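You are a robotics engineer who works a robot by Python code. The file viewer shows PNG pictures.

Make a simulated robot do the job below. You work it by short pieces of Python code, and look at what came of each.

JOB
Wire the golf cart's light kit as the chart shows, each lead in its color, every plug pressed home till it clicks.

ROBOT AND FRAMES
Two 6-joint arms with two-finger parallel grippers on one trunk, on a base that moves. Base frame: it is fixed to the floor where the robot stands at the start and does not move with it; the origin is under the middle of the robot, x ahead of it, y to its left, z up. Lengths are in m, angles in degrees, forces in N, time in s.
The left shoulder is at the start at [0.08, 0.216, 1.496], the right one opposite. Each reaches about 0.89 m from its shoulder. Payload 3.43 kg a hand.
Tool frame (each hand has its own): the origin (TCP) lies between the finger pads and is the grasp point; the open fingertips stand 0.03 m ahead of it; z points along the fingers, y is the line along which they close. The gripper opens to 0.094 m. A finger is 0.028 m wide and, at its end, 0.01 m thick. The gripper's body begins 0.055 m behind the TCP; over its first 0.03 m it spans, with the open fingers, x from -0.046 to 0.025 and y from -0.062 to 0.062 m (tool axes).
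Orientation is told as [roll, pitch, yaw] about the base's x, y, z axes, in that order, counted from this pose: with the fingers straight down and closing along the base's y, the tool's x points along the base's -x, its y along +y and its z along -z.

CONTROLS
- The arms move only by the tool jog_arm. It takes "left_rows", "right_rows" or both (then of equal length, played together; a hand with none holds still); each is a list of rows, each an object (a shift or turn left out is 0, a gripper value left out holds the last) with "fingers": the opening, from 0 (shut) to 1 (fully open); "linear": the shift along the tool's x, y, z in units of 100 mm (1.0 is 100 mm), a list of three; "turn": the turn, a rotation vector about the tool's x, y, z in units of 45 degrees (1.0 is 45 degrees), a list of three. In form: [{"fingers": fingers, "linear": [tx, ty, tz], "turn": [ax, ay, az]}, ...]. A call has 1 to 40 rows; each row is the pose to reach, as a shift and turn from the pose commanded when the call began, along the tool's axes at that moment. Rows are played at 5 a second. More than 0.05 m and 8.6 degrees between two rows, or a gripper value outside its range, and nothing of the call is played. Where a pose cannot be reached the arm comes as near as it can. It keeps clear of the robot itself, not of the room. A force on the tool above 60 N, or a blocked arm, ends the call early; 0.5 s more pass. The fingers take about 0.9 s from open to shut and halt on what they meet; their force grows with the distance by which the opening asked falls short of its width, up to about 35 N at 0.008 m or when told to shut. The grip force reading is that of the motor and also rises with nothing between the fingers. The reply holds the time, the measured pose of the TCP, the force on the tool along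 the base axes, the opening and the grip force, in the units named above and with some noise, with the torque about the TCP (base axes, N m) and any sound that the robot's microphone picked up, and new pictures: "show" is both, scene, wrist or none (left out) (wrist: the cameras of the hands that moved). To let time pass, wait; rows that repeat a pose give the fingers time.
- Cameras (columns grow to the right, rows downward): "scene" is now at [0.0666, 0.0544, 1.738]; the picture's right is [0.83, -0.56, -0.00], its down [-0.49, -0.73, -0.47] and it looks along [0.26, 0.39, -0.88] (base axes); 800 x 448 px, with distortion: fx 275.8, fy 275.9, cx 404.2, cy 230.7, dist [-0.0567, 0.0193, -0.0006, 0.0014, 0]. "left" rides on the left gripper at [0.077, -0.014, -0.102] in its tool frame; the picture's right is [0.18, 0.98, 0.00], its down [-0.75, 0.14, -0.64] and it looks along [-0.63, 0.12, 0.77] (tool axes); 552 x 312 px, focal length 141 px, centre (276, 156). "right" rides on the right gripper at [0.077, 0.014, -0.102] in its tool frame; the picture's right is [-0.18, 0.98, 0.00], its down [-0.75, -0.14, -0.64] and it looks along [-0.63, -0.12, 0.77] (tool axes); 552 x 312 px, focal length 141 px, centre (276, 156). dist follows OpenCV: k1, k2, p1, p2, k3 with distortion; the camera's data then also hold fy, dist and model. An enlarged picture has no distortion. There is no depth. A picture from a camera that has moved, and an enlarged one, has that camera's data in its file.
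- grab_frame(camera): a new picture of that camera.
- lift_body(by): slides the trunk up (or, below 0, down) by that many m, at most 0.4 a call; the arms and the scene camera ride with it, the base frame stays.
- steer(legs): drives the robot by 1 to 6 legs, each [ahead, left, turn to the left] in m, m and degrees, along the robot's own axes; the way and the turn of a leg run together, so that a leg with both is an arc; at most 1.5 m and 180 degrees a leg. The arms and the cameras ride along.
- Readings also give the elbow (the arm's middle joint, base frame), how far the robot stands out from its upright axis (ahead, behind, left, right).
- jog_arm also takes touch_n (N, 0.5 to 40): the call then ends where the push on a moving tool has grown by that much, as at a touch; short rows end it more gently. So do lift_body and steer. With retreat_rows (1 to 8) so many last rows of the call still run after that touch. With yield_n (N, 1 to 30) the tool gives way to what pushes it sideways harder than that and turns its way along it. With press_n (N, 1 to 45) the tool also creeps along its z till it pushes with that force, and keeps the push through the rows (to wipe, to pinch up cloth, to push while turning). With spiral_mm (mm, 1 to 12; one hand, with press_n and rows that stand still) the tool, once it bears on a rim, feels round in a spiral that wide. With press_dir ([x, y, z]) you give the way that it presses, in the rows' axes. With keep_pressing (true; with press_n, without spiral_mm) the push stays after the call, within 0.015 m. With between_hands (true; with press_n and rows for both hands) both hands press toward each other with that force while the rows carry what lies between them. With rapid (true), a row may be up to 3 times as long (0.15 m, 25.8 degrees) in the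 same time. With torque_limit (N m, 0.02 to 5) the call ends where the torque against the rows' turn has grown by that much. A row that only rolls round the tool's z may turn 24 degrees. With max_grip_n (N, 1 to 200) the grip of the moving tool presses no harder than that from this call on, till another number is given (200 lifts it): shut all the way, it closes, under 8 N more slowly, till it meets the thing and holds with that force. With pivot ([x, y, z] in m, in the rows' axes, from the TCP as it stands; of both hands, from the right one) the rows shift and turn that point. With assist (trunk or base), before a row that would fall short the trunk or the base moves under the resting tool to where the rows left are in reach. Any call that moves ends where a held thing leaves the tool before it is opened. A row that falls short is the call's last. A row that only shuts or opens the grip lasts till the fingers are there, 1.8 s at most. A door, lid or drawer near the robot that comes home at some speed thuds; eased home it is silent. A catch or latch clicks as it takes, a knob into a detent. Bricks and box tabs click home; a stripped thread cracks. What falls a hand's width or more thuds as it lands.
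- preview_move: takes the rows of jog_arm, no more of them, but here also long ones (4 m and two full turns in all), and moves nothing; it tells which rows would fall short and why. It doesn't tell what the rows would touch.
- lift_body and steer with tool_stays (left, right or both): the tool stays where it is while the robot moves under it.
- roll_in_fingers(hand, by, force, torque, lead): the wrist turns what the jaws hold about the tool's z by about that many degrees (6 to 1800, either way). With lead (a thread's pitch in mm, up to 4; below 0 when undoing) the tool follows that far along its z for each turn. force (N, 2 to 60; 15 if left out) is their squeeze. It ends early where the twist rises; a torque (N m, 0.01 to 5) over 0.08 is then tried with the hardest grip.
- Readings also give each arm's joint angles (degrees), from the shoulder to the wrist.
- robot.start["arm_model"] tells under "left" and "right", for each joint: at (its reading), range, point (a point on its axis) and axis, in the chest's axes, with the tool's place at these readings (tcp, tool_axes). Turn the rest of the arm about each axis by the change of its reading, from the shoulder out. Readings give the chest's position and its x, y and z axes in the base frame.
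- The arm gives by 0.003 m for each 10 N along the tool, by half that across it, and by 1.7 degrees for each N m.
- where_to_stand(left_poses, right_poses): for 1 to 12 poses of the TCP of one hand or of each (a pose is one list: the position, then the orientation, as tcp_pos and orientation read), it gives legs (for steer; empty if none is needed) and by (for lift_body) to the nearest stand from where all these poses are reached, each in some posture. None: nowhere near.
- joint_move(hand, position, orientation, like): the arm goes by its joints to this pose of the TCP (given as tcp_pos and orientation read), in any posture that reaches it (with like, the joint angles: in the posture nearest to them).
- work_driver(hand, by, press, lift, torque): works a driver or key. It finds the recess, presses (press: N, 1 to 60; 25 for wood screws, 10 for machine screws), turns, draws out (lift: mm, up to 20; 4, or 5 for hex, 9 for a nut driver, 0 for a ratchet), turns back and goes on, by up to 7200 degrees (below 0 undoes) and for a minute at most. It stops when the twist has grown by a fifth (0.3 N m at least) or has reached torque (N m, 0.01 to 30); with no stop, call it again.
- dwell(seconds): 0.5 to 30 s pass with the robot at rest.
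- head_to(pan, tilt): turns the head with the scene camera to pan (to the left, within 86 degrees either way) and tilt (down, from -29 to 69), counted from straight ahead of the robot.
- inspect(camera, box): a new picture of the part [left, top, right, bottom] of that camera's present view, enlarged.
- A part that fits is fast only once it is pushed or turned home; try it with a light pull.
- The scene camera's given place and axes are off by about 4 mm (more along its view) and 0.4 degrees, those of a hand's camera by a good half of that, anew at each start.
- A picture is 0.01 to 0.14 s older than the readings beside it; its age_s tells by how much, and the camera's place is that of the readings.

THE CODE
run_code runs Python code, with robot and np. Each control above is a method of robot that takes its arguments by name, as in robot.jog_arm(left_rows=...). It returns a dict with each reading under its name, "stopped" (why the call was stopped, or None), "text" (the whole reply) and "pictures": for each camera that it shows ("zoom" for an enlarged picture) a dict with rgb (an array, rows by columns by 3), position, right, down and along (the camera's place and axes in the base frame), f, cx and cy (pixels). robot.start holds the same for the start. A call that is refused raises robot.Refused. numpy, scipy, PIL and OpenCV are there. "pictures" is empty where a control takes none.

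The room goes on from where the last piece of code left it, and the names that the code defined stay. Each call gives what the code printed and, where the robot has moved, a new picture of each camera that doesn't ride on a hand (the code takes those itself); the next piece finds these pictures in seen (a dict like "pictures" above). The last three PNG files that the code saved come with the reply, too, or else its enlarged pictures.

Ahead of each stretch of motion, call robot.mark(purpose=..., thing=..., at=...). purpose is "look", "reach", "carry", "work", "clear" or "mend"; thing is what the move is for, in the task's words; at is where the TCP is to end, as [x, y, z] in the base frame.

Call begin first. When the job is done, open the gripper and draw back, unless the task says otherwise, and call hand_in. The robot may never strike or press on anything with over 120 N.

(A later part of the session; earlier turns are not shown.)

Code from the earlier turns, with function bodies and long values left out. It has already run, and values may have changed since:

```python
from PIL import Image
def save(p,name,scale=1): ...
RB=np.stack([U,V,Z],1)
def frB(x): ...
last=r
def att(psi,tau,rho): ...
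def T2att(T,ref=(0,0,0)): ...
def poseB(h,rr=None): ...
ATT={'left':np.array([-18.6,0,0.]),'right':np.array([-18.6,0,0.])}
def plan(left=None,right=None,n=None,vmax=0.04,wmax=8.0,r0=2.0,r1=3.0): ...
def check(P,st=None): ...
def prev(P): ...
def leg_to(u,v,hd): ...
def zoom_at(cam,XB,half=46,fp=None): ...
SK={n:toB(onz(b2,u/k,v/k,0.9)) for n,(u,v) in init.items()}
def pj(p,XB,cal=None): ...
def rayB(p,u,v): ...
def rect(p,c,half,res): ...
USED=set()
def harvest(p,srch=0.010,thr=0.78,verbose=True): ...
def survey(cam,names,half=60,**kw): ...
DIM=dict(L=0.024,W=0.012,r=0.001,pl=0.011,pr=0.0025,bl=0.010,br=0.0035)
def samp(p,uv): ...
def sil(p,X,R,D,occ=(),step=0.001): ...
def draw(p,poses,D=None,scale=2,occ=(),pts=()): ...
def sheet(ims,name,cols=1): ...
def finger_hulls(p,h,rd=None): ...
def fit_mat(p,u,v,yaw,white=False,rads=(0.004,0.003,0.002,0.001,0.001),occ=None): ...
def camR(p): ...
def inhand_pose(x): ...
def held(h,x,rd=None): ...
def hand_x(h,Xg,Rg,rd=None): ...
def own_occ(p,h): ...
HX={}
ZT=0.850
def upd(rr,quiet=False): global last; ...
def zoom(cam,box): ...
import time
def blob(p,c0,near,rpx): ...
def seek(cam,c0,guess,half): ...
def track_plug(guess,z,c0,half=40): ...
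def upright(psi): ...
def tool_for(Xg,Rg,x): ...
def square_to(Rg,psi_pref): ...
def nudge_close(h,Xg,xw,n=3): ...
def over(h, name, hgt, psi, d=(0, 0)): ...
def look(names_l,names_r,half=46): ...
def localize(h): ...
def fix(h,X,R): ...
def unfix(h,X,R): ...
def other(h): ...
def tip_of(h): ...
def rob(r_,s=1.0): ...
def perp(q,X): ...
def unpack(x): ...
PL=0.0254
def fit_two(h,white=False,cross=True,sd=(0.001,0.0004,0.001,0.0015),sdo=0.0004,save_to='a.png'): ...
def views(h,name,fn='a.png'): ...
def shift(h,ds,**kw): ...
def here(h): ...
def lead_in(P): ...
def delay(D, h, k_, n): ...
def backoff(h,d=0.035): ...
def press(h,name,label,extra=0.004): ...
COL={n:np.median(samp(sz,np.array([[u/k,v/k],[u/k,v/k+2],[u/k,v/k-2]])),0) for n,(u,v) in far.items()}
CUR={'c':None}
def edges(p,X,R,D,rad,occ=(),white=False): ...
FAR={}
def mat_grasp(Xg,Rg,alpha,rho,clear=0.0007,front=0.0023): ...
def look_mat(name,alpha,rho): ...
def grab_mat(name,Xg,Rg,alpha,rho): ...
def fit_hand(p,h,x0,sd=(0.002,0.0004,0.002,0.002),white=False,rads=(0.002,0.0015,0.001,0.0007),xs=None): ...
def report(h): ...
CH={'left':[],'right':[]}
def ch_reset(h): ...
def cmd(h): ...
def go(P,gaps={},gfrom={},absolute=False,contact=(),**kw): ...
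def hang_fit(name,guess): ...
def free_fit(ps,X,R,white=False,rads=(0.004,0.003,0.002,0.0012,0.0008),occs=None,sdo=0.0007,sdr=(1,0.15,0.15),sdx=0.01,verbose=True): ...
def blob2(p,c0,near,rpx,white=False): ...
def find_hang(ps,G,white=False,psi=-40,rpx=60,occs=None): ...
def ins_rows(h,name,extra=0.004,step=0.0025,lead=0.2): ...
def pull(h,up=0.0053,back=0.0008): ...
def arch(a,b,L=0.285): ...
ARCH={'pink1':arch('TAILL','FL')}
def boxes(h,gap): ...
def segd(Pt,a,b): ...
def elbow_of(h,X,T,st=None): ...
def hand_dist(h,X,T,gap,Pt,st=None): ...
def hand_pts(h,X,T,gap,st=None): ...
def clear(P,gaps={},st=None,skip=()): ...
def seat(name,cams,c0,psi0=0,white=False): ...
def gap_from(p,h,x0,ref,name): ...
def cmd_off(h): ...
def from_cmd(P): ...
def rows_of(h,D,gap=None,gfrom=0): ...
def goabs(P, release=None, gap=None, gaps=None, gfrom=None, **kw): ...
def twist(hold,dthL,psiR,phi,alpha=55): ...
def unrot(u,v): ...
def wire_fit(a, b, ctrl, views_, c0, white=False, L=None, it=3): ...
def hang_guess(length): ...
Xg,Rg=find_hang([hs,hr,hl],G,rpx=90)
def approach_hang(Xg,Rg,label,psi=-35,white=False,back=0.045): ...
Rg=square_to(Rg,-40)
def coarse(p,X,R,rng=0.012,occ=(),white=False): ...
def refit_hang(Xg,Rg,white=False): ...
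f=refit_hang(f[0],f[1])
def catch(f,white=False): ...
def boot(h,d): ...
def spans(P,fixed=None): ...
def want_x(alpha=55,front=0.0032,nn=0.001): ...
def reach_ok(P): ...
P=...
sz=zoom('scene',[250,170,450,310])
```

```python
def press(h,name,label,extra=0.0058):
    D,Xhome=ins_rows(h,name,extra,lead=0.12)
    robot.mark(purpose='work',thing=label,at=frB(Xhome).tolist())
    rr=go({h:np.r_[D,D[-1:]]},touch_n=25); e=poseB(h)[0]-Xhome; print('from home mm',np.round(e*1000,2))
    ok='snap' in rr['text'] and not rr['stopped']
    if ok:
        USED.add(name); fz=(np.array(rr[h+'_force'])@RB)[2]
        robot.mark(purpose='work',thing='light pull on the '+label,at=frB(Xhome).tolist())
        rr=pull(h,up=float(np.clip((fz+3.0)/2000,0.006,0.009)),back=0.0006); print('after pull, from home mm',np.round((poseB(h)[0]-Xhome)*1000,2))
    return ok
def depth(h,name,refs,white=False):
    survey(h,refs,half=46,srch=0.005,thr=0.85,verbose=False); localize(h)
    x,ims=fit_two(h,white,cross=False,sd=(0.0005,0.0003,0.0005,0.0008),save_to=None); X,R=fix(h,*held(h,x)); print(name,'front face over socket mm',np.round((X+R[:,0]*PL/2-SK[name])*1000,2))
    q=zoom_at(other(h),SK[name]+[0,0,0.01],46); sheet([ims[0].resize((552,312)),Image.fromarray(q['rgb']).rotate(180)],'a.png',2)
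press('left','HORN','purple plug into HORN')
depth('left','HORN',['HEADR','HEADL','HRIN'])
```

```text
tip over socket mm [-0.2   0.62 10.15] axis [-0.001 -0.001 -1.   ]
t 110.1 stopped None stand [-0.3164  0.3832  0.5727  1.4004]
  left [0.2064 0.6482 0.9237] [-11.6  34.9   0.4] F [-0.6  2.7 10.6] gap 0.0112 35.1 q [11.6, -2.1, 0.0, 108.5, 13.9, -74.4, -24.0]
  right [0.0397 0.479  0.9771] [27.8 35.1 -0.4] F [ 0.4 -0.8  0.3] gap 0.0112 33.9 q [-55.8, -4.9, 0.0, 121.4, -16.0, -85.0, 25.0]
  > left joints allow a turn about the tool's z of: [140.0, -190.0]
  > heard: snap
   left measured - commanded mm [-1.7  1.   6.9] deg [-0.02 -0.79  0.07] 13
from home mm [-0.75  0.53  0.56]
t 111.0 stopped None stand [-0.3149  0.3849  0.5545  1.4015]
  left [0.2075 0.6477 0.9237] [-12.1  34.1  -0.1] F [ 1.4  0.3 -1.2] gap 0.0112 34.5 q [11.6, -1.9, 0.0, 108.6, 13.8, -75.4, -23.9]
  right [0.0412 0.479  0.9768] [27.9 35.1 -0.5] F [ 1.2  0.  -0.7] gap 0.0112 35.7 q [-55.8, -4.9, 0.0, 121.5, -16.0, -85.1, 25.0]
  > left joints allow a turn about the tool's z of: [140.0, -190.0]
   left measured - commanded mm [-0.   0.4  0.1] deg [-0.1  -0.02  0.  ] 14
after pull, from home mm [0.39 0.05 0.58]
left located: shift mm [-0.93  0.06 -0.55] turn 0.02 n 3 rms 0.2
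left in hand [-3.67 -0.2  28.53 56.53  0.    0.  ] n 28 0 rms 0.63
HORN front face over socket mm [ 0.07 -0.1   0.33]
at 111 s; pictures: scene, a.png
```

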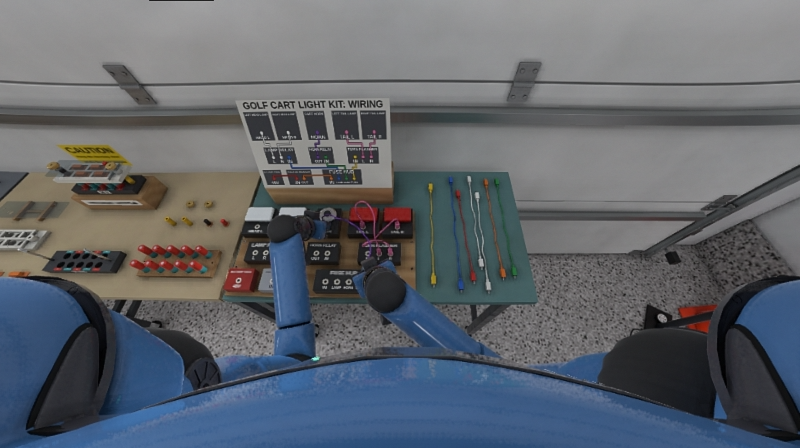

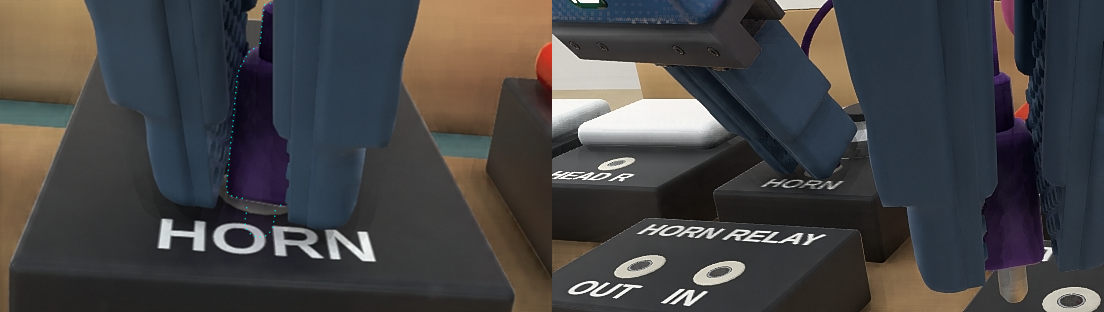

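```python
def press(h,name,label,extra=0.0058):
    D,Xhome=ins_rows(h,name,extra,lead=0.12)
    robot.mark(purpose='work',thing=label,at=frB(Xhome).tolist())
    rr=go({h:np.r_[D,D[-1:]]},touch_n=25); e=poseB(h)[0]-Xhome; print('from home mm',np.round(e*1000,2))
    ok='snap' in rr['text'] and not rr['stopped']
    if ok:
        USED.add(name); fz=(np.array(rr[h+'_force'])@RB)[2]
        robot.mark(purpose='work',thing='light pull on the '+label,at=frB(Xhome).tolist())
        rr=pull(h,up=float(np.clip((fz+3.5)/1850,0.0065,0.009)),back=0.0006); print('after pull, from home mm',np.round((poseB(h)[0]-Xhome)*1000,2))
    return ok
P=plan(left=[backoff('left',0.04),((0.13,0.84,0.99),(-35,36,0))],right=[over('right','HROUT',0.035,18,(-0.02,-0.04)),over('right','HROUT',0.010,10)],vmax=0.03,r1=4)
n=len(P['left']); P['right']=delay(P['right'],'right',2,n)
check(P); clear(P,{'left':0.024}); spans(P,('left','HORN')); assert reach_ok(P)
robot.mark(purpose='carry',thing='purple lead to the horn relay OUT socket',at=frB(P['right'][-1,:3]).tolist())
goabs(P,release='left',gap=0.024)
look(['HROUT','LRR','HEADR'],['HROUT','LRIN','HEADR']); localize('left'); localize('right')
HX['right'],_=fit_two('right',save_to='a.png',sd=(0.0006,0.0003,0.0006,0.0008)); report('right')
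sz=zoom('scene',[220,170,420,310]); save(sz,'c.png',1.6)
D,Xhome=ins_rows('right','HROUT')
```

```text
left 12 rows; margin 8.1 max step 6.9 end [  48.   11.    0.  104.   38. -107.  -70.]
right 12 rows; margin 25.6 max step 7.5 end [-63.  27.   0.  72. -28. -79.  55.]
   hands apart 67 mm forearm row 11
   boot to boot mm [231, 231, 224, 206, 185, 165, 146, 129, 114, 104, 98, 97]
right hand would fall short: row 5, 6, 7, 8, 9, 10, 11, 12 (row 5: the arm would meet the robot's body; short by 0.014 m and 1.0 degrees; no clear posture reaches the last pose from here; it does with the base -0.071 m ahead and 0.071 to the left; with assist the robot looks for a place from which the rows are in reach)
Traceback (most recent call last):
  File "code73", line 14, in <module>
    check(P); clear(P,{'left':0.024}); spans(P,('left','HORN')); assert reach_ok(P)
                                                                        ~~~~~~~~^^^
AssertionError
at 111 s; pictures: scene
```

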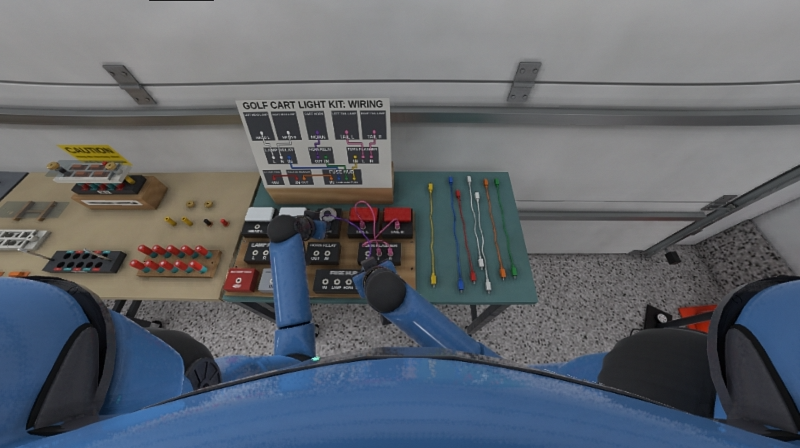

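```python
P=plan(left=[backoff('left',0.04),((0.13,0.69,0.99),(-35,36,0))],vmax=0.03)
check(P); clear(P,{'left':0.024}); assert reach_ok(P)
robot.mark(purpose='clear',thing='purple plug in HORN',at=frB(P['left'][-1,:3]).tolist())
goabs(P,release='left',gap=0.024)
def drive(u,v,hd=0,**kw):
    rr=upd(robot.steer(legs=[leg_to(u,v,hd)],**kw))
    for h in CH: ch_reset(h)
    return rr
robot.mark(purpose='carry',thing='purple lead to the horn relay OUT socket',at=frB(here('right')[:3]+[0,0.155,0]).tolist())
drive(-0.315,0.54)
sz=zoom('scene',[270,170,470,310]); harvest(sz,0.006,0.9); save(sz,'c.png',1.6)
P=plan(right=[over('right','HROUT',0.03,15,(-0.015,-0.004)),over('right','HROUT',0.010,12)],vmax=0.025,r1=3)
check(P); clear(P); spans(P,('left','HORN')); reach_ok(P)
```

```text
left 7 rows; margin 15.3 max step 10.8 end [  30.   -4.    0.  122.   33. -100.  -54.]
   hands apart 87 mm forearm row 0
every row is in reach
t 113.3 stopped None stand [-0.3151  0.385   0.56    1.4016]
  left [0.13   0.6899 0.9903] [-34.7  36.4   0.4] F [ 0.9  0.2 -0.3] gap 0.0243 0.1 q [30.2, -3.4, 0.0, 121.9, 33.2, -99.8, -54.6]
  right [0.041  0.479  0.9766] [27.9 35.1 -0.5] F [-0.2  0.2 -0.4] gap 0.0112 34.9 q [-55.8, -4.9, 0.0, 121.4, -16.0, -85.1, 25.0]
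  > left joints allow a turn about the tool's z of: [110.0, -220.0]
   left measured - commanded mm [ 0.1 -0.1  0.2] deg [-0.06 -0.45 -0.05] 15
t 115.1 stopped None stand [-0.3164  0.5396  0.2393  1.3999]
  left [0.1313 0.844  0.9909] [-35.1  36.2   0.3] F [ 0.  -0.2  0.1] gap 0.0243 0.0 q [30.1, -3.4, 0.0, 121.9, 33.1, -99.8, -54.4]
  right [0.0412 0.634  0.9764] [27.8 35.1 -0.1] F [-0.7  1.2 -0.6] gap 0.0112 35.7 q [-55.8, -5.0, 0.0, 121.4, -16.0, -85.0, 25.0]
scene 146 [('LRIN', [0.1, 0.1], 0.97), ('HROUT', [0.1, 0.1], 0.97), ('HRIN', [0.1, 0.1], 0.97), ('FIN', [0.1, 0.2], 0.97), ('HTURN', [0.1, 0.3], 0.97), ('HEADR', [0.1, 0.0], 0.96), ('HEADL', [0.1, -0.1], 0.96), ('LRR', [0.1, 0.0], 0.97), ('LRL', [0.1, 0.0], 0.97), ('BAT', [0.1, 0.0], 0.96)]
right 6 rows; margin 27.1 max step 4.9 end [-53.   6.   0. 104. -22. -82.  39.]
   hands apart 101 mm body row 5
   boot to boot mm [164, 147, 125, 108, 99, 97]
every row is in reach
at 115 s; pictures: scene, c.png
```

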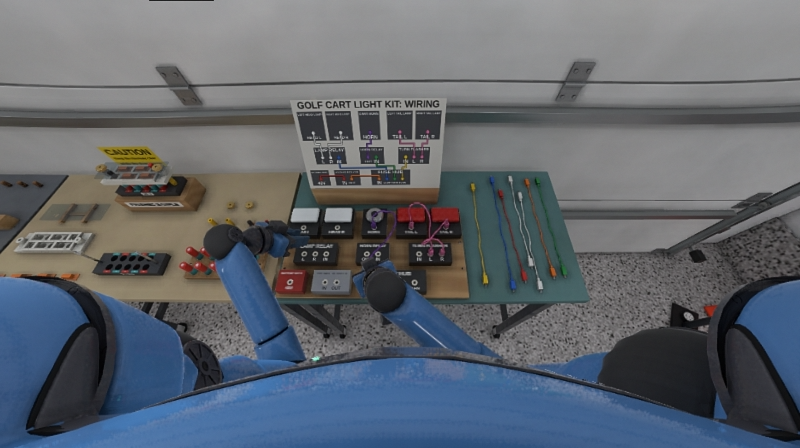

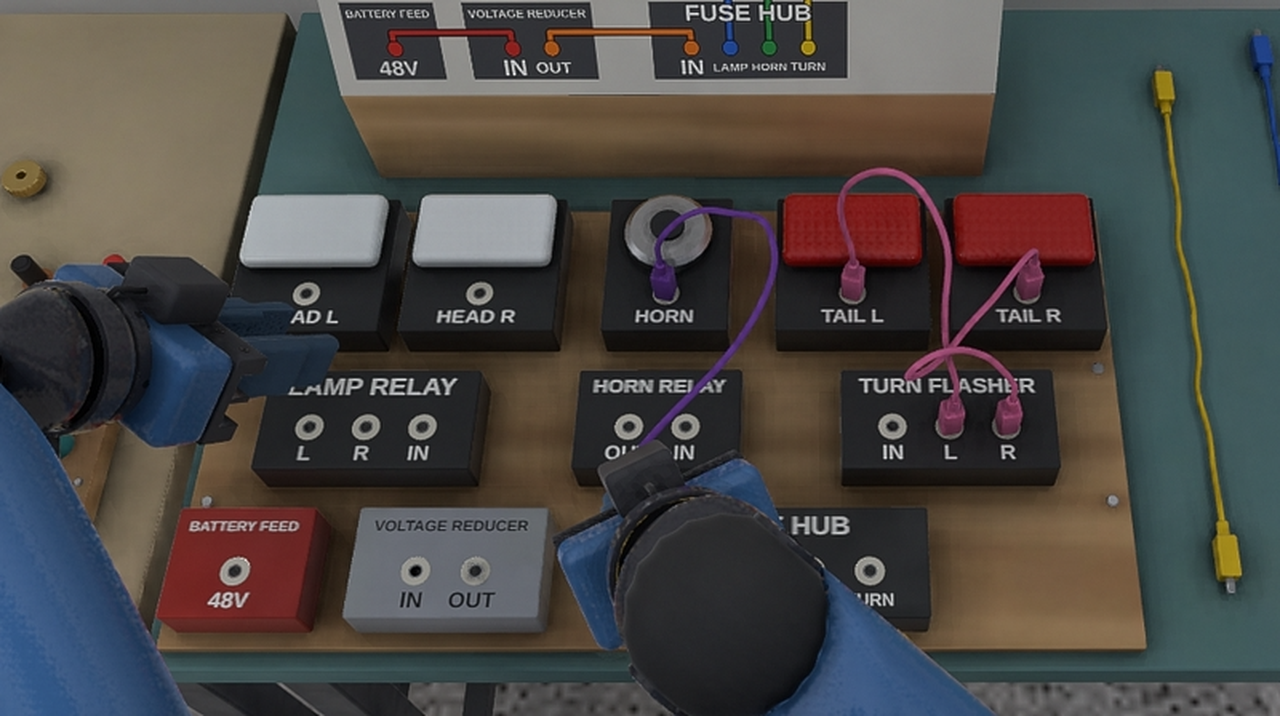

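```python
robot.mark(purpose='carry',thing='purple lead to the horn relay OUT socket',at=frB(P['right'][-1,:3]).tolist())
goabs(P)
look(['HROUT','LRR','HEADR'],['HROUT','LRIN','HEADR']); localize('left'); localize('right')
HX['right'],_=fit_two('right',save_to='a.png',sd=(0.0006,0.0003,0.0006,0.0008)); report('right')
sz=zoom('scene',[270,170,470,310]); save(sz,'c.png',1.6)
D,Xhome=ins_rows('right','HROUT')
```

```text
t 117.1 stopped None stand [-0.3161  0.5429  0.2574  1.4008]
  left [0.1314 0.8479 0.9894] [-35.1  36.3   0.2] F [-0.2 -0.   0. ] gap 0.0243 0.0 q [30.1, -3.4, 0.0, 121.9, 33.1, -99.8, -54.4]
  right [0.1084 0.6583 0.9446] [11.6 35.2 -0.7] F [-0.2 -0.2 -0.3] gap 0.0112 34.6 q [-53.1, 5.2, 0.0, 104.0, -22.8, -82.0, 38.7]
  > right joints allow a turn about the tool's z of: [130.0, -210.0]
   right measured - commanded mm [-0.7  1.3  0.2] deg [-0.17 -0.13  0.09] 2
left 147 [('HROUT', [-0.1, 0.9], 0.94)]
left 148 [('LRIN', [-0.2, 0.5], 0.97), ('LRR', [-0.2, 0.3], 0.97), ('LRL', [-0.3, 0.2], 0.97)]
left 149 [('HEADR', [-0.6, 0.5], 0.93)]
right 150 [('HROUT', [-0.2, 0.3], 0.94), ('HRIN', [-0.1, 0.3], 0.94)]
right 151 [('LRIN', [-0.3, 0.3], 0.94), ('LRR', [-0.4, 0.2], 0.94)]
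right 152 [('HEADR', [-0.4, 0.1], 0.93)]
left located: shift mm [-0.18  0.02  0.55] turn 0.01 n 5 rms 0.18
right located: shift mm [ 0.24 -0.33 -0.  ] turn 0.01 n 5 rms 0.18
right in hand [-5.61  0.13 32.22 55.71  0.32 -0.04] n 32 56 rms 0.59
right plug front clear of fingertips mm 3.49 tip edge middle at n 5.89
tip over socket mm [-0.45  2.37 10.31] axis [ 0.017 -0.003 -1.   ]
at 117 s; pictures: scene, a.png, c.png
```

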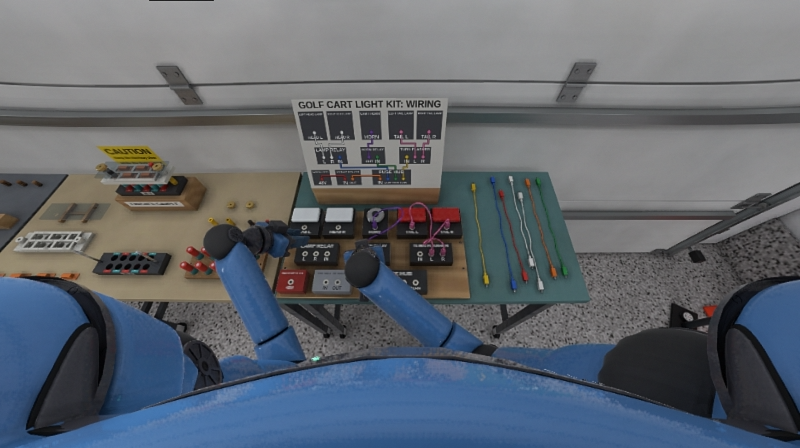

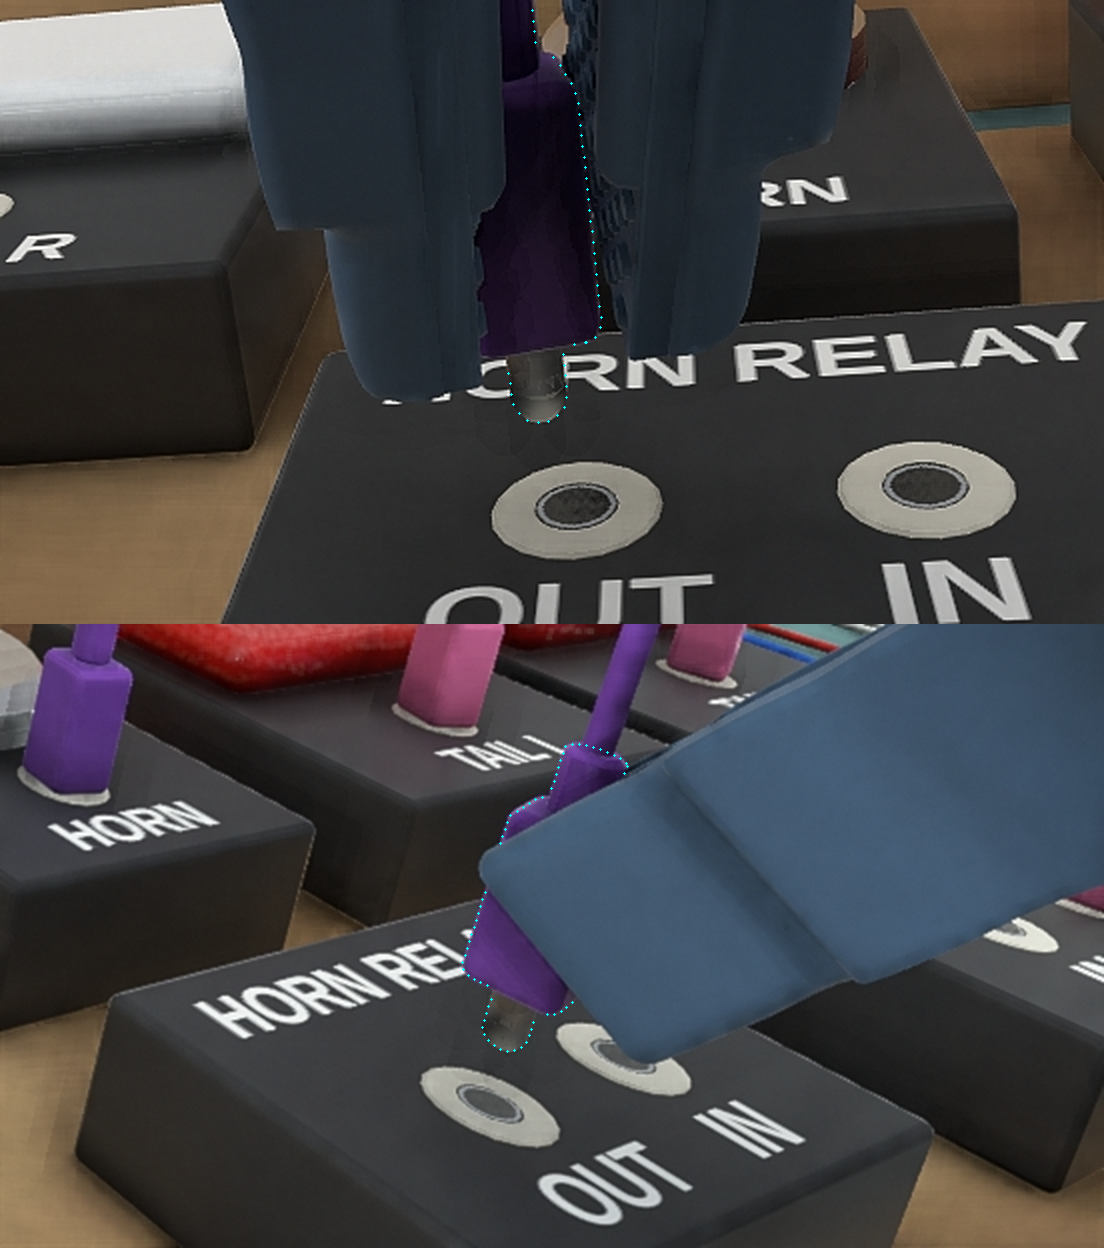

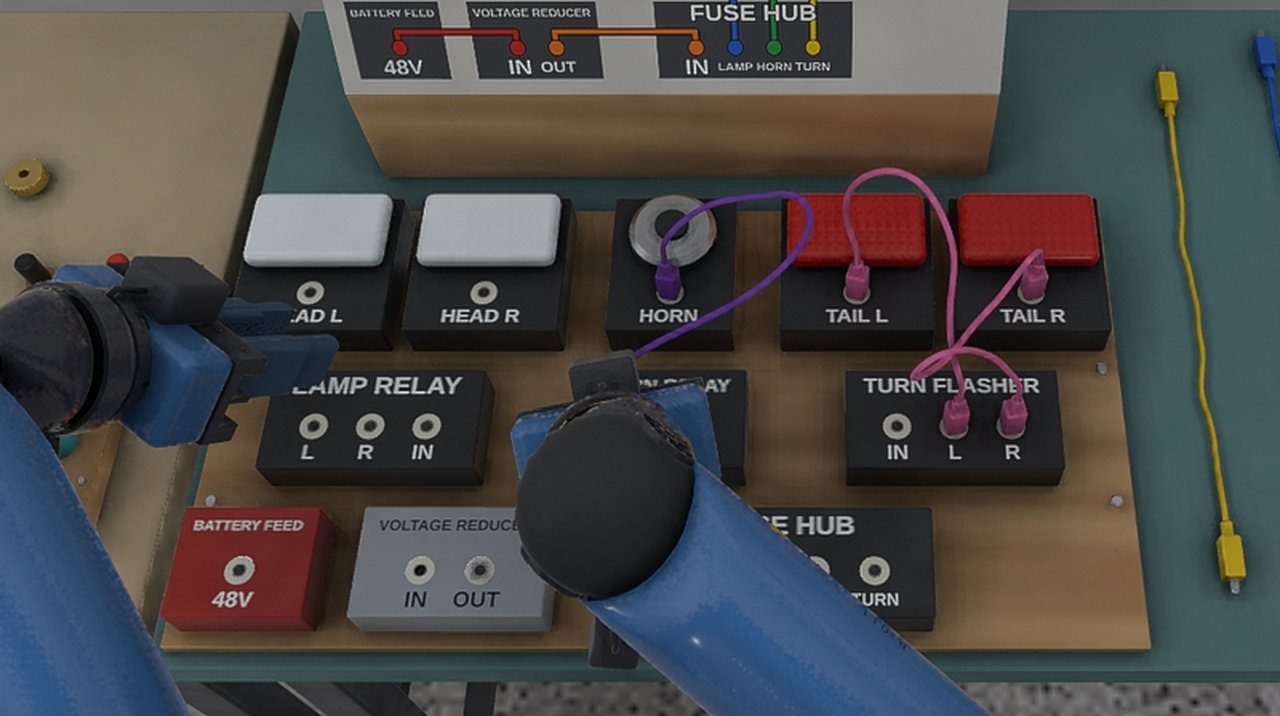

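```python
press('right','HROUT','purple plug into the horn relay OUT socket')
depth('right','HROUT',['HRIN','LRIN','HEADR'])
ms=zoom('scene',[480,170,595,300]); ms2=zoom('scene',[490,172,560,212])
for n in ('whiteA','whiteB'):
    X,R=FAR[n]; FAR[n]=fit_mat(ms2,X[0],X[1],np.degrees(np.arctan2(R[1,0],R[0,0])),white=True,occ=(),rads=(0.003,0.002,0.0015,0.001))
im=rect(ms,np.array([0.25,0.15,ZT+0.003]),0.23,0.0005)[0]; Image.fromarray(im[:,200:720]).save('b.png')
```

```text
tip over socket mm [-0.45  2.37 10.31] axis [ 0.017 -0.003 -1.   ]
t 119.5 stopped None stand [-0.3175  0.5428  0.252   1.3998]
  left [0.1297 0.847  0.9912] [-35.1  36.3   0.2] F [ 0.1 -0.3 -0.1] gap 0.0243 0.1 q [30.1, -3.4, 0.0, 121.9, 33.1, -99.7, -54.4]
  right [0.1097 0.6558 0.9255] [12.2 34.6  0.5] F [-2.  -1.  11.2] gap 0.0112 34.6 q [-52.4, 4.8, 0.0, 101.1, -22.0, -79.1, 39.9]
  > right joints allow a turn about the tool's z of: [130.0, -210.0]
  > heard: snap
   right measured - commanded mm [-1.3  1.1  6.7] deg [ 0.2  -0.36 -0.32] 3
from home mm [0.02 0.02 0.73]
t 120.4 stopped None stand [-0.3151  0.5433  0.2701  1.3999]
  left [0.1314 0.848  0.99  ] [-35.   36.3   0.3] F [0.6 1.3 0. ] gap 0.0243 0.0 q [30.2, -3.4, 0.0, 121.9, 33.1, -99.8, -54.4]
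  right [0.1102 0.6559 0.926 ] [12.3 34.   0.5] F [ 0.1  2.9 -2.5] gap 0.0112 35.4 q [-52.2, 4.7, 0.0, 101.5, -21.5, -79.7, 39.4]
  > right joints allow a turn about the tool's z of: [130.0, -210.0]
   right measured - commanded mm [-0.2  1.3 -0.7] deg [ 0.05  0.21 -0.19] 4
after pull, from home mm [0.55 0.16 1.25]
right located: shift mm [-0.18 -0.53 -0.87] turn 0.01 n 4 rms 0.1
right in hand [-5.67  0.14 32.06 55.92  0.    0.  ] n 28 0 rms 0.91
HROUT front face over socket mm [-0.06 -0.01  0.44]
plug [0.4499 0.1571 0.3276] n 87 rms 0.42
plug [ 0.3755  0.1367 -0.9497] n 88 rms 0.48
at 120 s; pictures: scene, a.png, b.png
```

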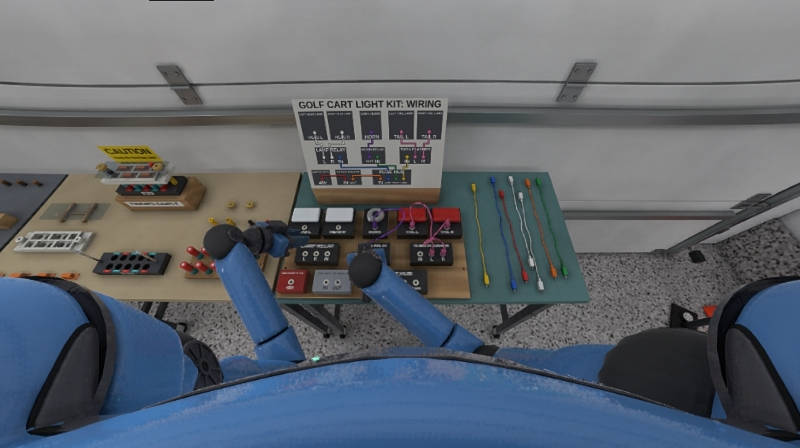

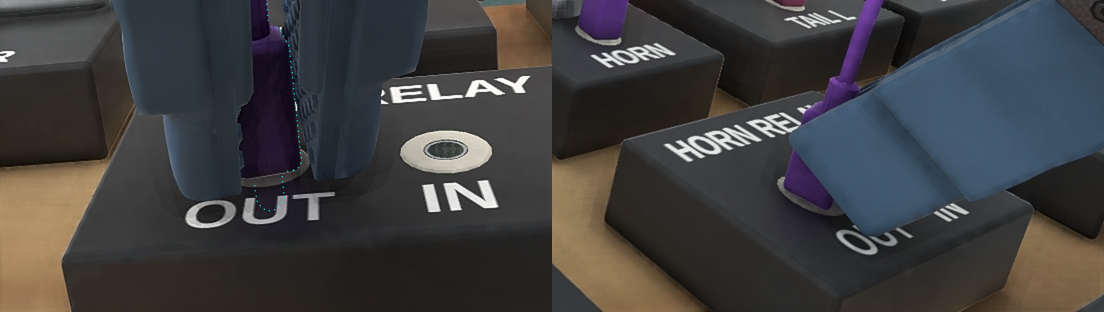

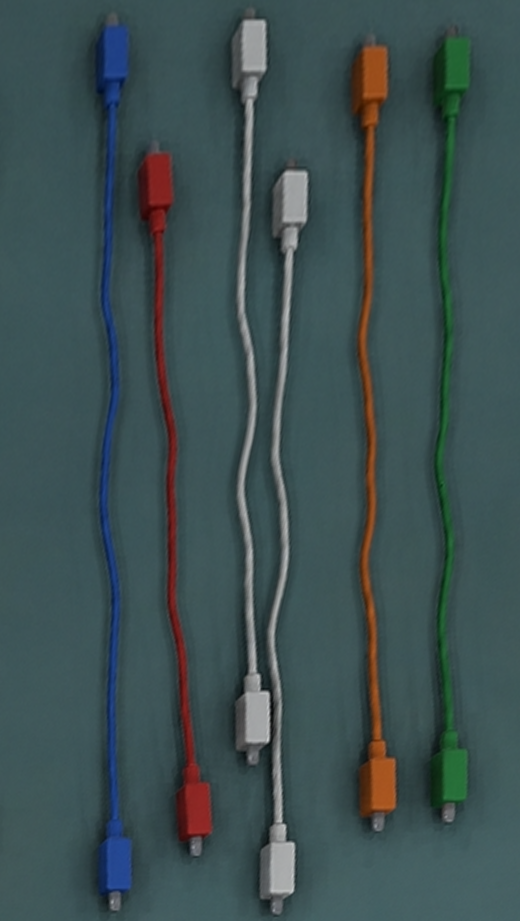

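```python
def get_arch(nm,a,b,c0,ctrl=None,white=False,L=None,cams=('left',),box=None):
    mid=(SK[a]+SK[b])/2+[0,0,0.08]; ps=[zoom_at('scene',mid,80)]+[zoom_at(c,mid,120) for c in cams]
    A0=arch(a,b,L or 0.285)[3:-3][[6,12,17,22,27,33]] if ctrl is None else ctrl
    ARCH[nm]=wire_fit(a,b,A0,ps,c0,white,L)
    sheet([draw(p,[],pts=ARCH[nm][::2],scale=552/p['rgb'].shape[1]).rotate(0 if p['cam']=='scene' else 180) for p in ps],'c.png',2); print(nm,np.round(ARCH[nm][[9,16,22,29,36]],3).tolist())
def go_pick(name,via,alpha,rho,label,gap=0.021,back=0.048):
    CUR['c']=COL[name]; Xp,ap=mat_grasp(*FAR[name],alpha,rho); print(Xp,ap)
    P=plan(right=[backoff('right',back)]+via+[(Xp+[0,0,0.022],ap)],vmax=0.042,wmax=8.3)
    check(P); clear(P,{'right':gap}); assert reach_ok(P)
    robot.mark(purpose='reach',thing=label,at=frB(Xp).tolist())
    goabs(P,release='right',gap=gap); return look_mat(name,alpha,rho)
A=arch('HORN','HROUT',0.305); ARCH['purple']=A+np.outer(np.clip(A[:,2]-0.925,0,1)**1.5/0.35,[0.15,-0.55,-0.2])
name='whiteA'; AL=55; RHO=180
Xg,Rg=go_pick(name,[((0.06,0.52,1.0),(10,38,8)),((0.10,0.33,1.02),(8,44,55)),((0.36,0.18,0.985),(0,AL,163))],AL,RHO,'first white lead, far plug')
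get_arch('purple','HORN','HROUT',COL['purple'],ctrl=ARCH['purple'][3:-3][[6,12,17,22,27,33]],L=0.305)
```

```text
[0.4277 0.1569 0.8794] [  0.3276  55.     180.    ]
right 30 rows; margin 5.0 max step 11.9 end [ 19.  31.   0.  50.  32. -31. 141.]
   right to pink2 28 mm tips row 6 | end 212 forearm
   right to purple 3 mm tips row 0 | end 333 forearm
   hands apart 108 mm body row 0
every row is in reach
t 127.7 stopped None stand [-0.3162  0.543   0.2574  1.4008]
  left [0.1317 0.8474 0.9903] [-35.2  36.2   0.2] F [ 0.2 -0.4  0.4] gap 0.0243 0.0 q [30.1, -3.4, 0.0, 121.9, 33.1, -99.7, -54.4]
  right [0.4282 0.1561 0.9018] [  0.5  55.  180.2] F [-0.2 -1.2 -0.1] gap 0.021 0.1 q [19.5, 30.8, 0.0, 49.8, 32.3, -31.3, 140.1]
  > right joints allow a turn about the tool's z of: [30.0, -310.0]
   right measured - commanded mm [ 0.2 -0.7  0.5] deg [0.08 0.01 0.06] 5
plug [0.4496 0.1574 0.3252] n 96 rms 0.44
purple [[0.228, 0.631, 0.965], [0.24, 0.586, 0.973], [0.219, 0.604, 0.985], [0.18, 0.631, 0.997], [0.14, 0.635, 0.969]]
at 128 s; pictures: scene, a.png, c.png
```

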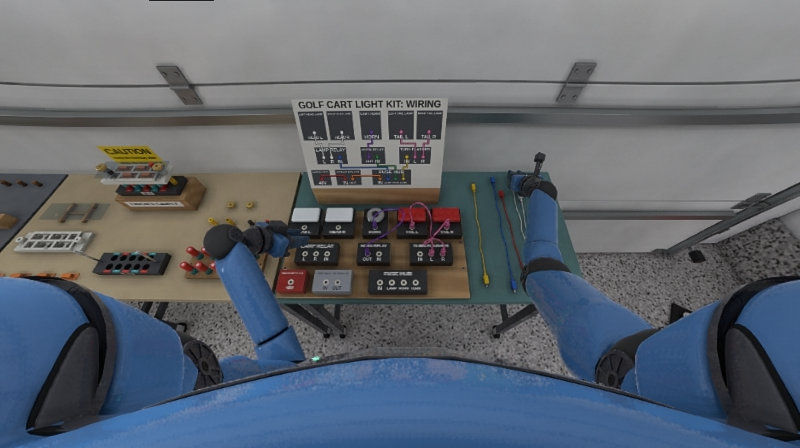

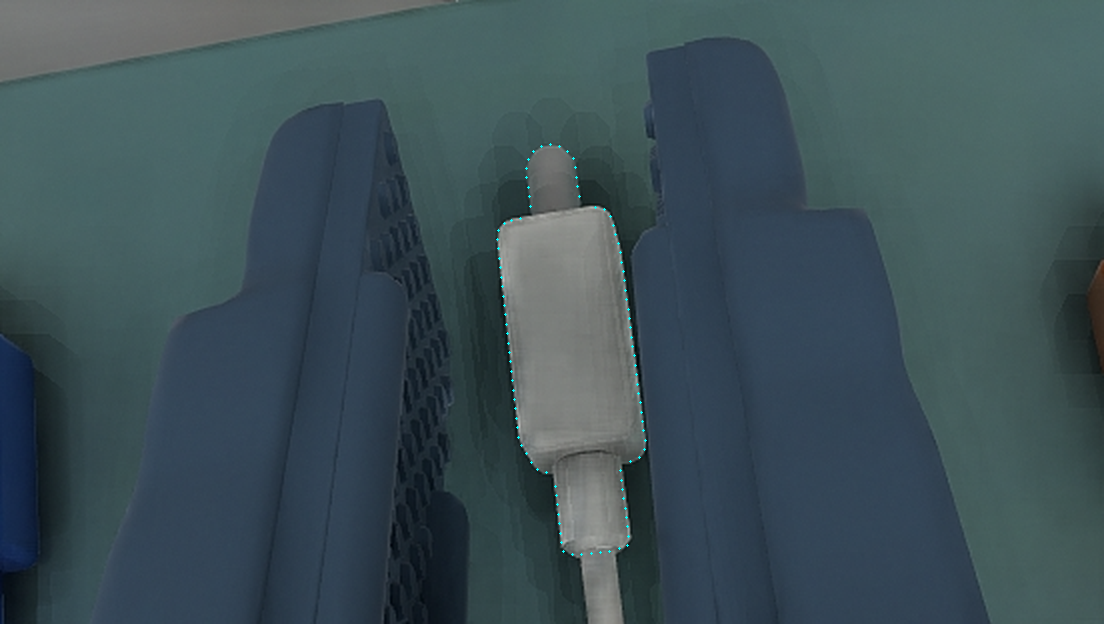

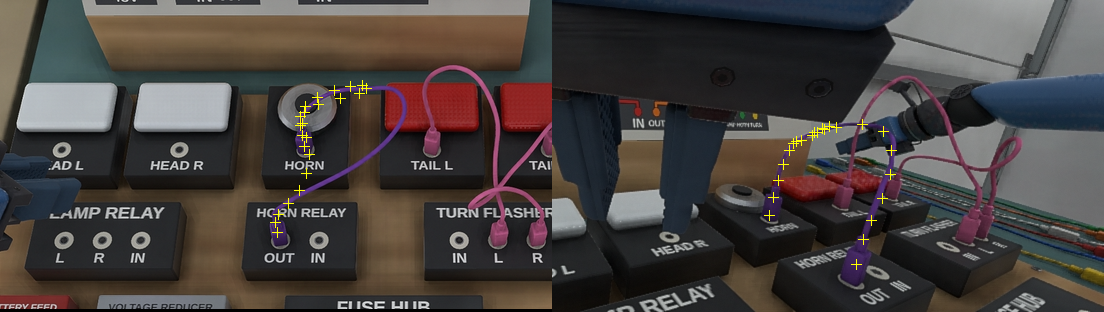

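```python
grab_mat(name,Xg,Rg,AL,RHO)
ps=[zoom_at('scene',[0.17,0.53,0.96],70),zoom_at('left',[0.17,0.52,0.97],75)]
ARCH['purple']=wire_fit('HORN','HROUT',[(0.229,0.633,0.965),(0.232,0.59,0.98),(0.222,0.552,0.98),(0.19,0.56,0.985),(0.16,0.60,0.985),(0.138,0.647,0.96)],ps,COL['purple'],L=0.305)
ARCH['pink2']=wire_fit('TAILR','FR',ARCH['pink2'][3:-3][[6,11,17,22,28,33]],ps,COL['pink2'])
ARCH['pink1']=wire_fit('TAILL','FL',ARCH['pink1'][3:-3][[6,11,17,22,28,33]],ps,COL['pink2'])
pts=np.concatenate([ARCH[k_][::2] for k_ in ARCH]); sheet([draw(ps[0],[],pts=pts,scale=1.38),draw(ps[1],[],pts=pts).rotate(180)],'c.png')
print({k_:np.round(v[np.argmin(v[:,0])],3).tolist() for k_,v in ARCH.items()})
```

```text
t 129.2 stopped None stand [-0.3163  0.543   0.2574  1.4008]
  left [0.1321 0.8473 0.9902] [-35.2  36.2   0.1] F [ 0.3  0.2 -0.2] gap 0.0243 0.1 q [30.1, -3.4, 0.0, 121.9, 33.1, -99.8, -54.4]
  right [0.4258 0.1578 0.8799] [  0.   55.  180.1] F [ 0.5 -0.3  0.5] gap 0.021 0.0 q [19.3, 31.7, 0.0, 44.0, 36.2, -26.9, 135.7]
  > right joints allow a turn about the tool's z of: [30.0, -300.0]
   right measured - commanded mm [-0.7  0.   0.9] deg [ 0.12 -0.02 -0.22] 6
off mm [-1.6  0.5  0.5]
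t 129.9 stopped None stand [-0.3162  0.543   0.2574  1.4008]
  left [0.1321 0.8473 0.9902] [-35.2  36.2   0.1] F [ 0.3 -0.1 -0.2] gap 0.0243 0.0 q [30.1, -3.4, 0.0, 121.9, 33.1, -99.8, -54.4]
  right [0.4261 0.1578 0.8795] [  0.   55.  180.1] F [ 0.6 -0.6 -0.2] gap 0.0111 34.9 q [19.3, 31.8, 0.0, 43.8, 36.3, -26.8, 135.6]
  > right joints allow a turn about the tool's z of: [30.0, -300.0]
   right measured - commanded mm [-0.2  0.1  0.5] deg [ 0.1  -0.01 -0.17] 7
in hand [-5.27 -0.15 33.61 54.78] from [-5.67  0.   32.64 55.02] n 57 rms 0.92
right plug front clear of fingertips mm 4.53 tip edge middle at n 6.39
{'pink1': [0.133, 0.468, 0.924], 'pink2': [0.125, 0.497, 0.982], 'purple': [0.132, 0.66, 0.924]}
at 130 s; pictures: scene, a.png, c.png
```

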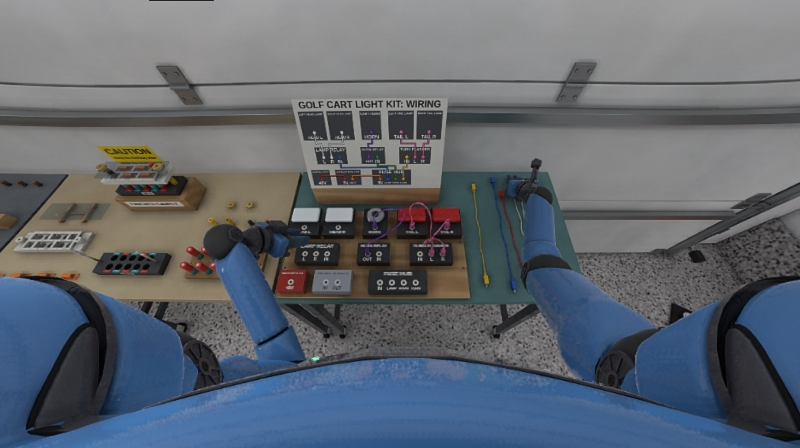

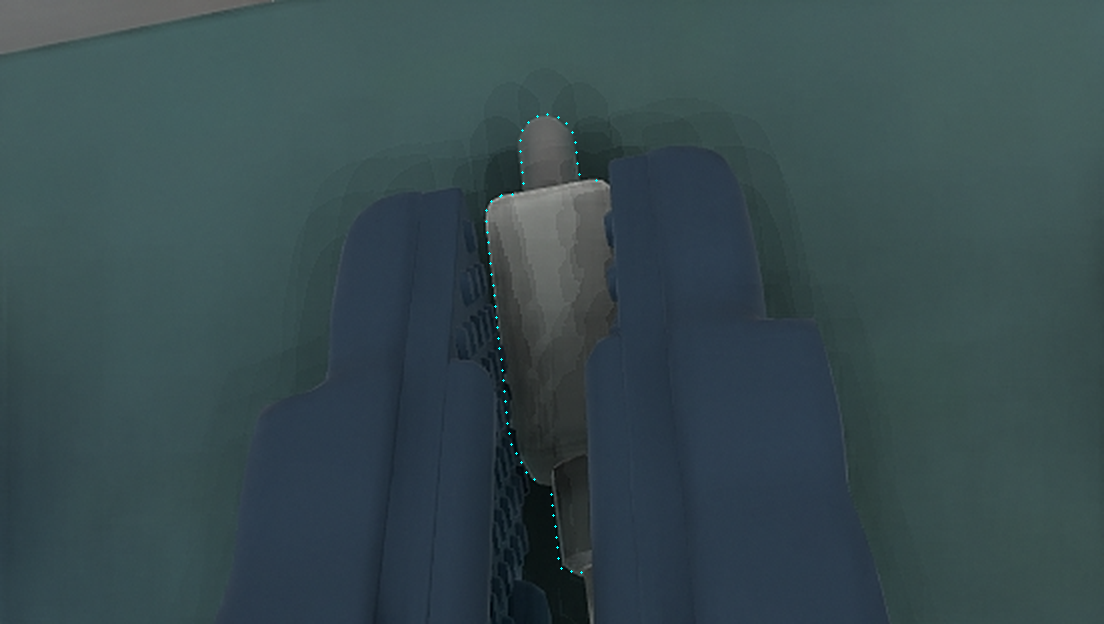

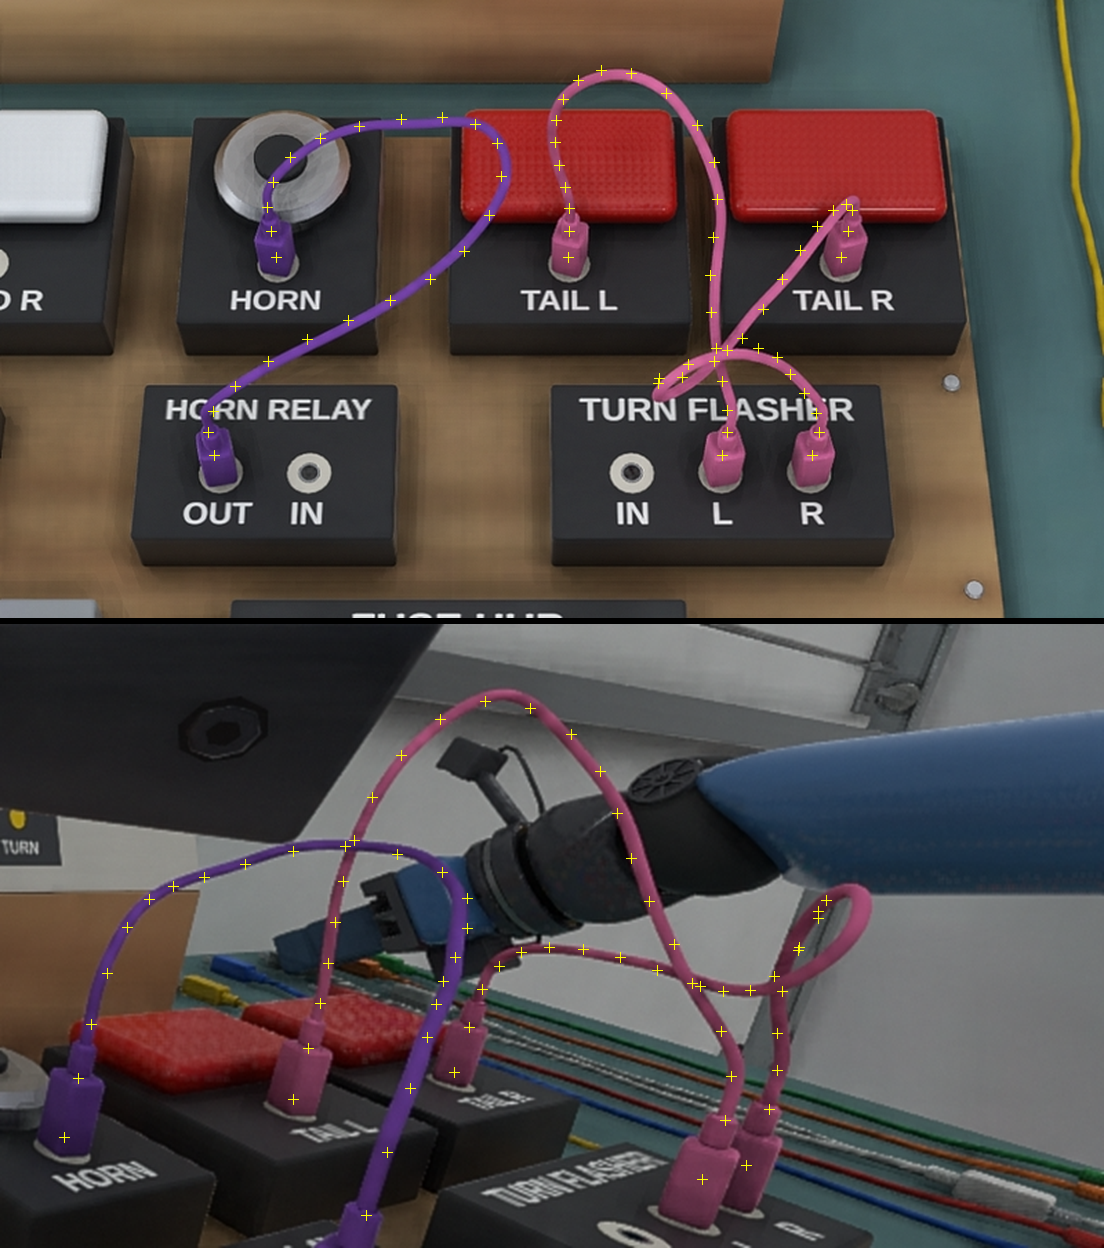

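```python
ARCH['pink2']=np.r_[ARCH['pink2'],[[0.113,0.492,0.988],[0.117,0.48,0.998],[0.119,0.498,0.977]]]
def lift(name,vlane,hold_v,left_keys,label,zhold=1.28,u_hold=0.20):
    X=here('right'); P=plan(right=[(X[:3]+[-0.007,0,0.055],X[3:]+[0,0,-2]),((0.265,vlane+0.022,1.135),(42,69,127)),((0.235,vlane+0.045,zhold-0.045),(62,75,108)),((u_hold,hold_v,zhold),(75,74,100))],left=left_keys,vmax=0.032,r1=6)
    check(P); clear(P,{'left':0.044}); assert reach_ok(P)
    robot.mark(purpose='carry',thing=label,at=frB([u_hold,hold_v,zhold]).tolist())
    goabs(P,gaps={'left':0.044}); time.sleep(2.0)
def hang_views(length):
    G=hang_guess(length)-[0,0,0.015]; print('guess',G); hs,hr=hang_fit(name,G); hl=zoom_at('left',G,60)
    sheet([draw(hs,[],pts=[G],scale=0.69),draw(hr,[],pts=[G],scale=1),draw(hl,[],pts=[G],scale=1).rotate(180)],'a.png',2); return G,[hs,hr,hl]
lift(name,0.160,0.285,[((0.06,0.70,0.99),(-35,36,0)),((0.05,0.50,0.99),(-38,36,0)),((0.065,0.42,0.995),(-40,35,0)),((0.135,0.35,1.0),(-44,35,0))],'first white lead')
G,ps=hang_views(0.333)
```

```text
left 24 rows; margin 8.8 max step 7.8 end [-49.  16.   0. 100.  -3. -81.   4.]
right 24 rows; margin 2.5 max step 9.2 end [  31.   32.    0.  110.   92. -113.   59.]
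   left to pink2 22 mm fingers row 15 | end 53 body
   hands apart 125 mm body row 23
every row is in reach
t 135.2 stopped None stand [-0.3163  0.5428  0.2574  1.4008]
  left [0.1345 0.3535 1.0007] [-44.1  34.9  -0.1] F [ 0.1 -0.1 -0.3] gap 0.0441 0.0 q [-48.6, 15.4, 0.0, 101.0, -2.5, -81.5, 4.1]
  right [0.1996 0.2861 1.2798] [74.9 74.  99.9] F [-0.6 -0.2 -0.5] gap 0.0111 34.8 q [31.3, 31.5, 0.0, 110.0, 92.2, -112.4, 59.5]
  > left joints allow a turn about the tool's z of: [170.0, -160.0]
  > right joints allow a turn about the tool's z of: [110.0, -230.0]
   left measured - commanded mm [-0.3  1.7  0.3] deg [-0.    0.05 -0.  ] 2
   right measured - commanded mm [-0.2  0.8 -0.1] deg [-0.06 -0.1  -0.07] 8
guess [0.2351 0.2544 0.9836]
at 138 s; pictures: scene, a.png
```

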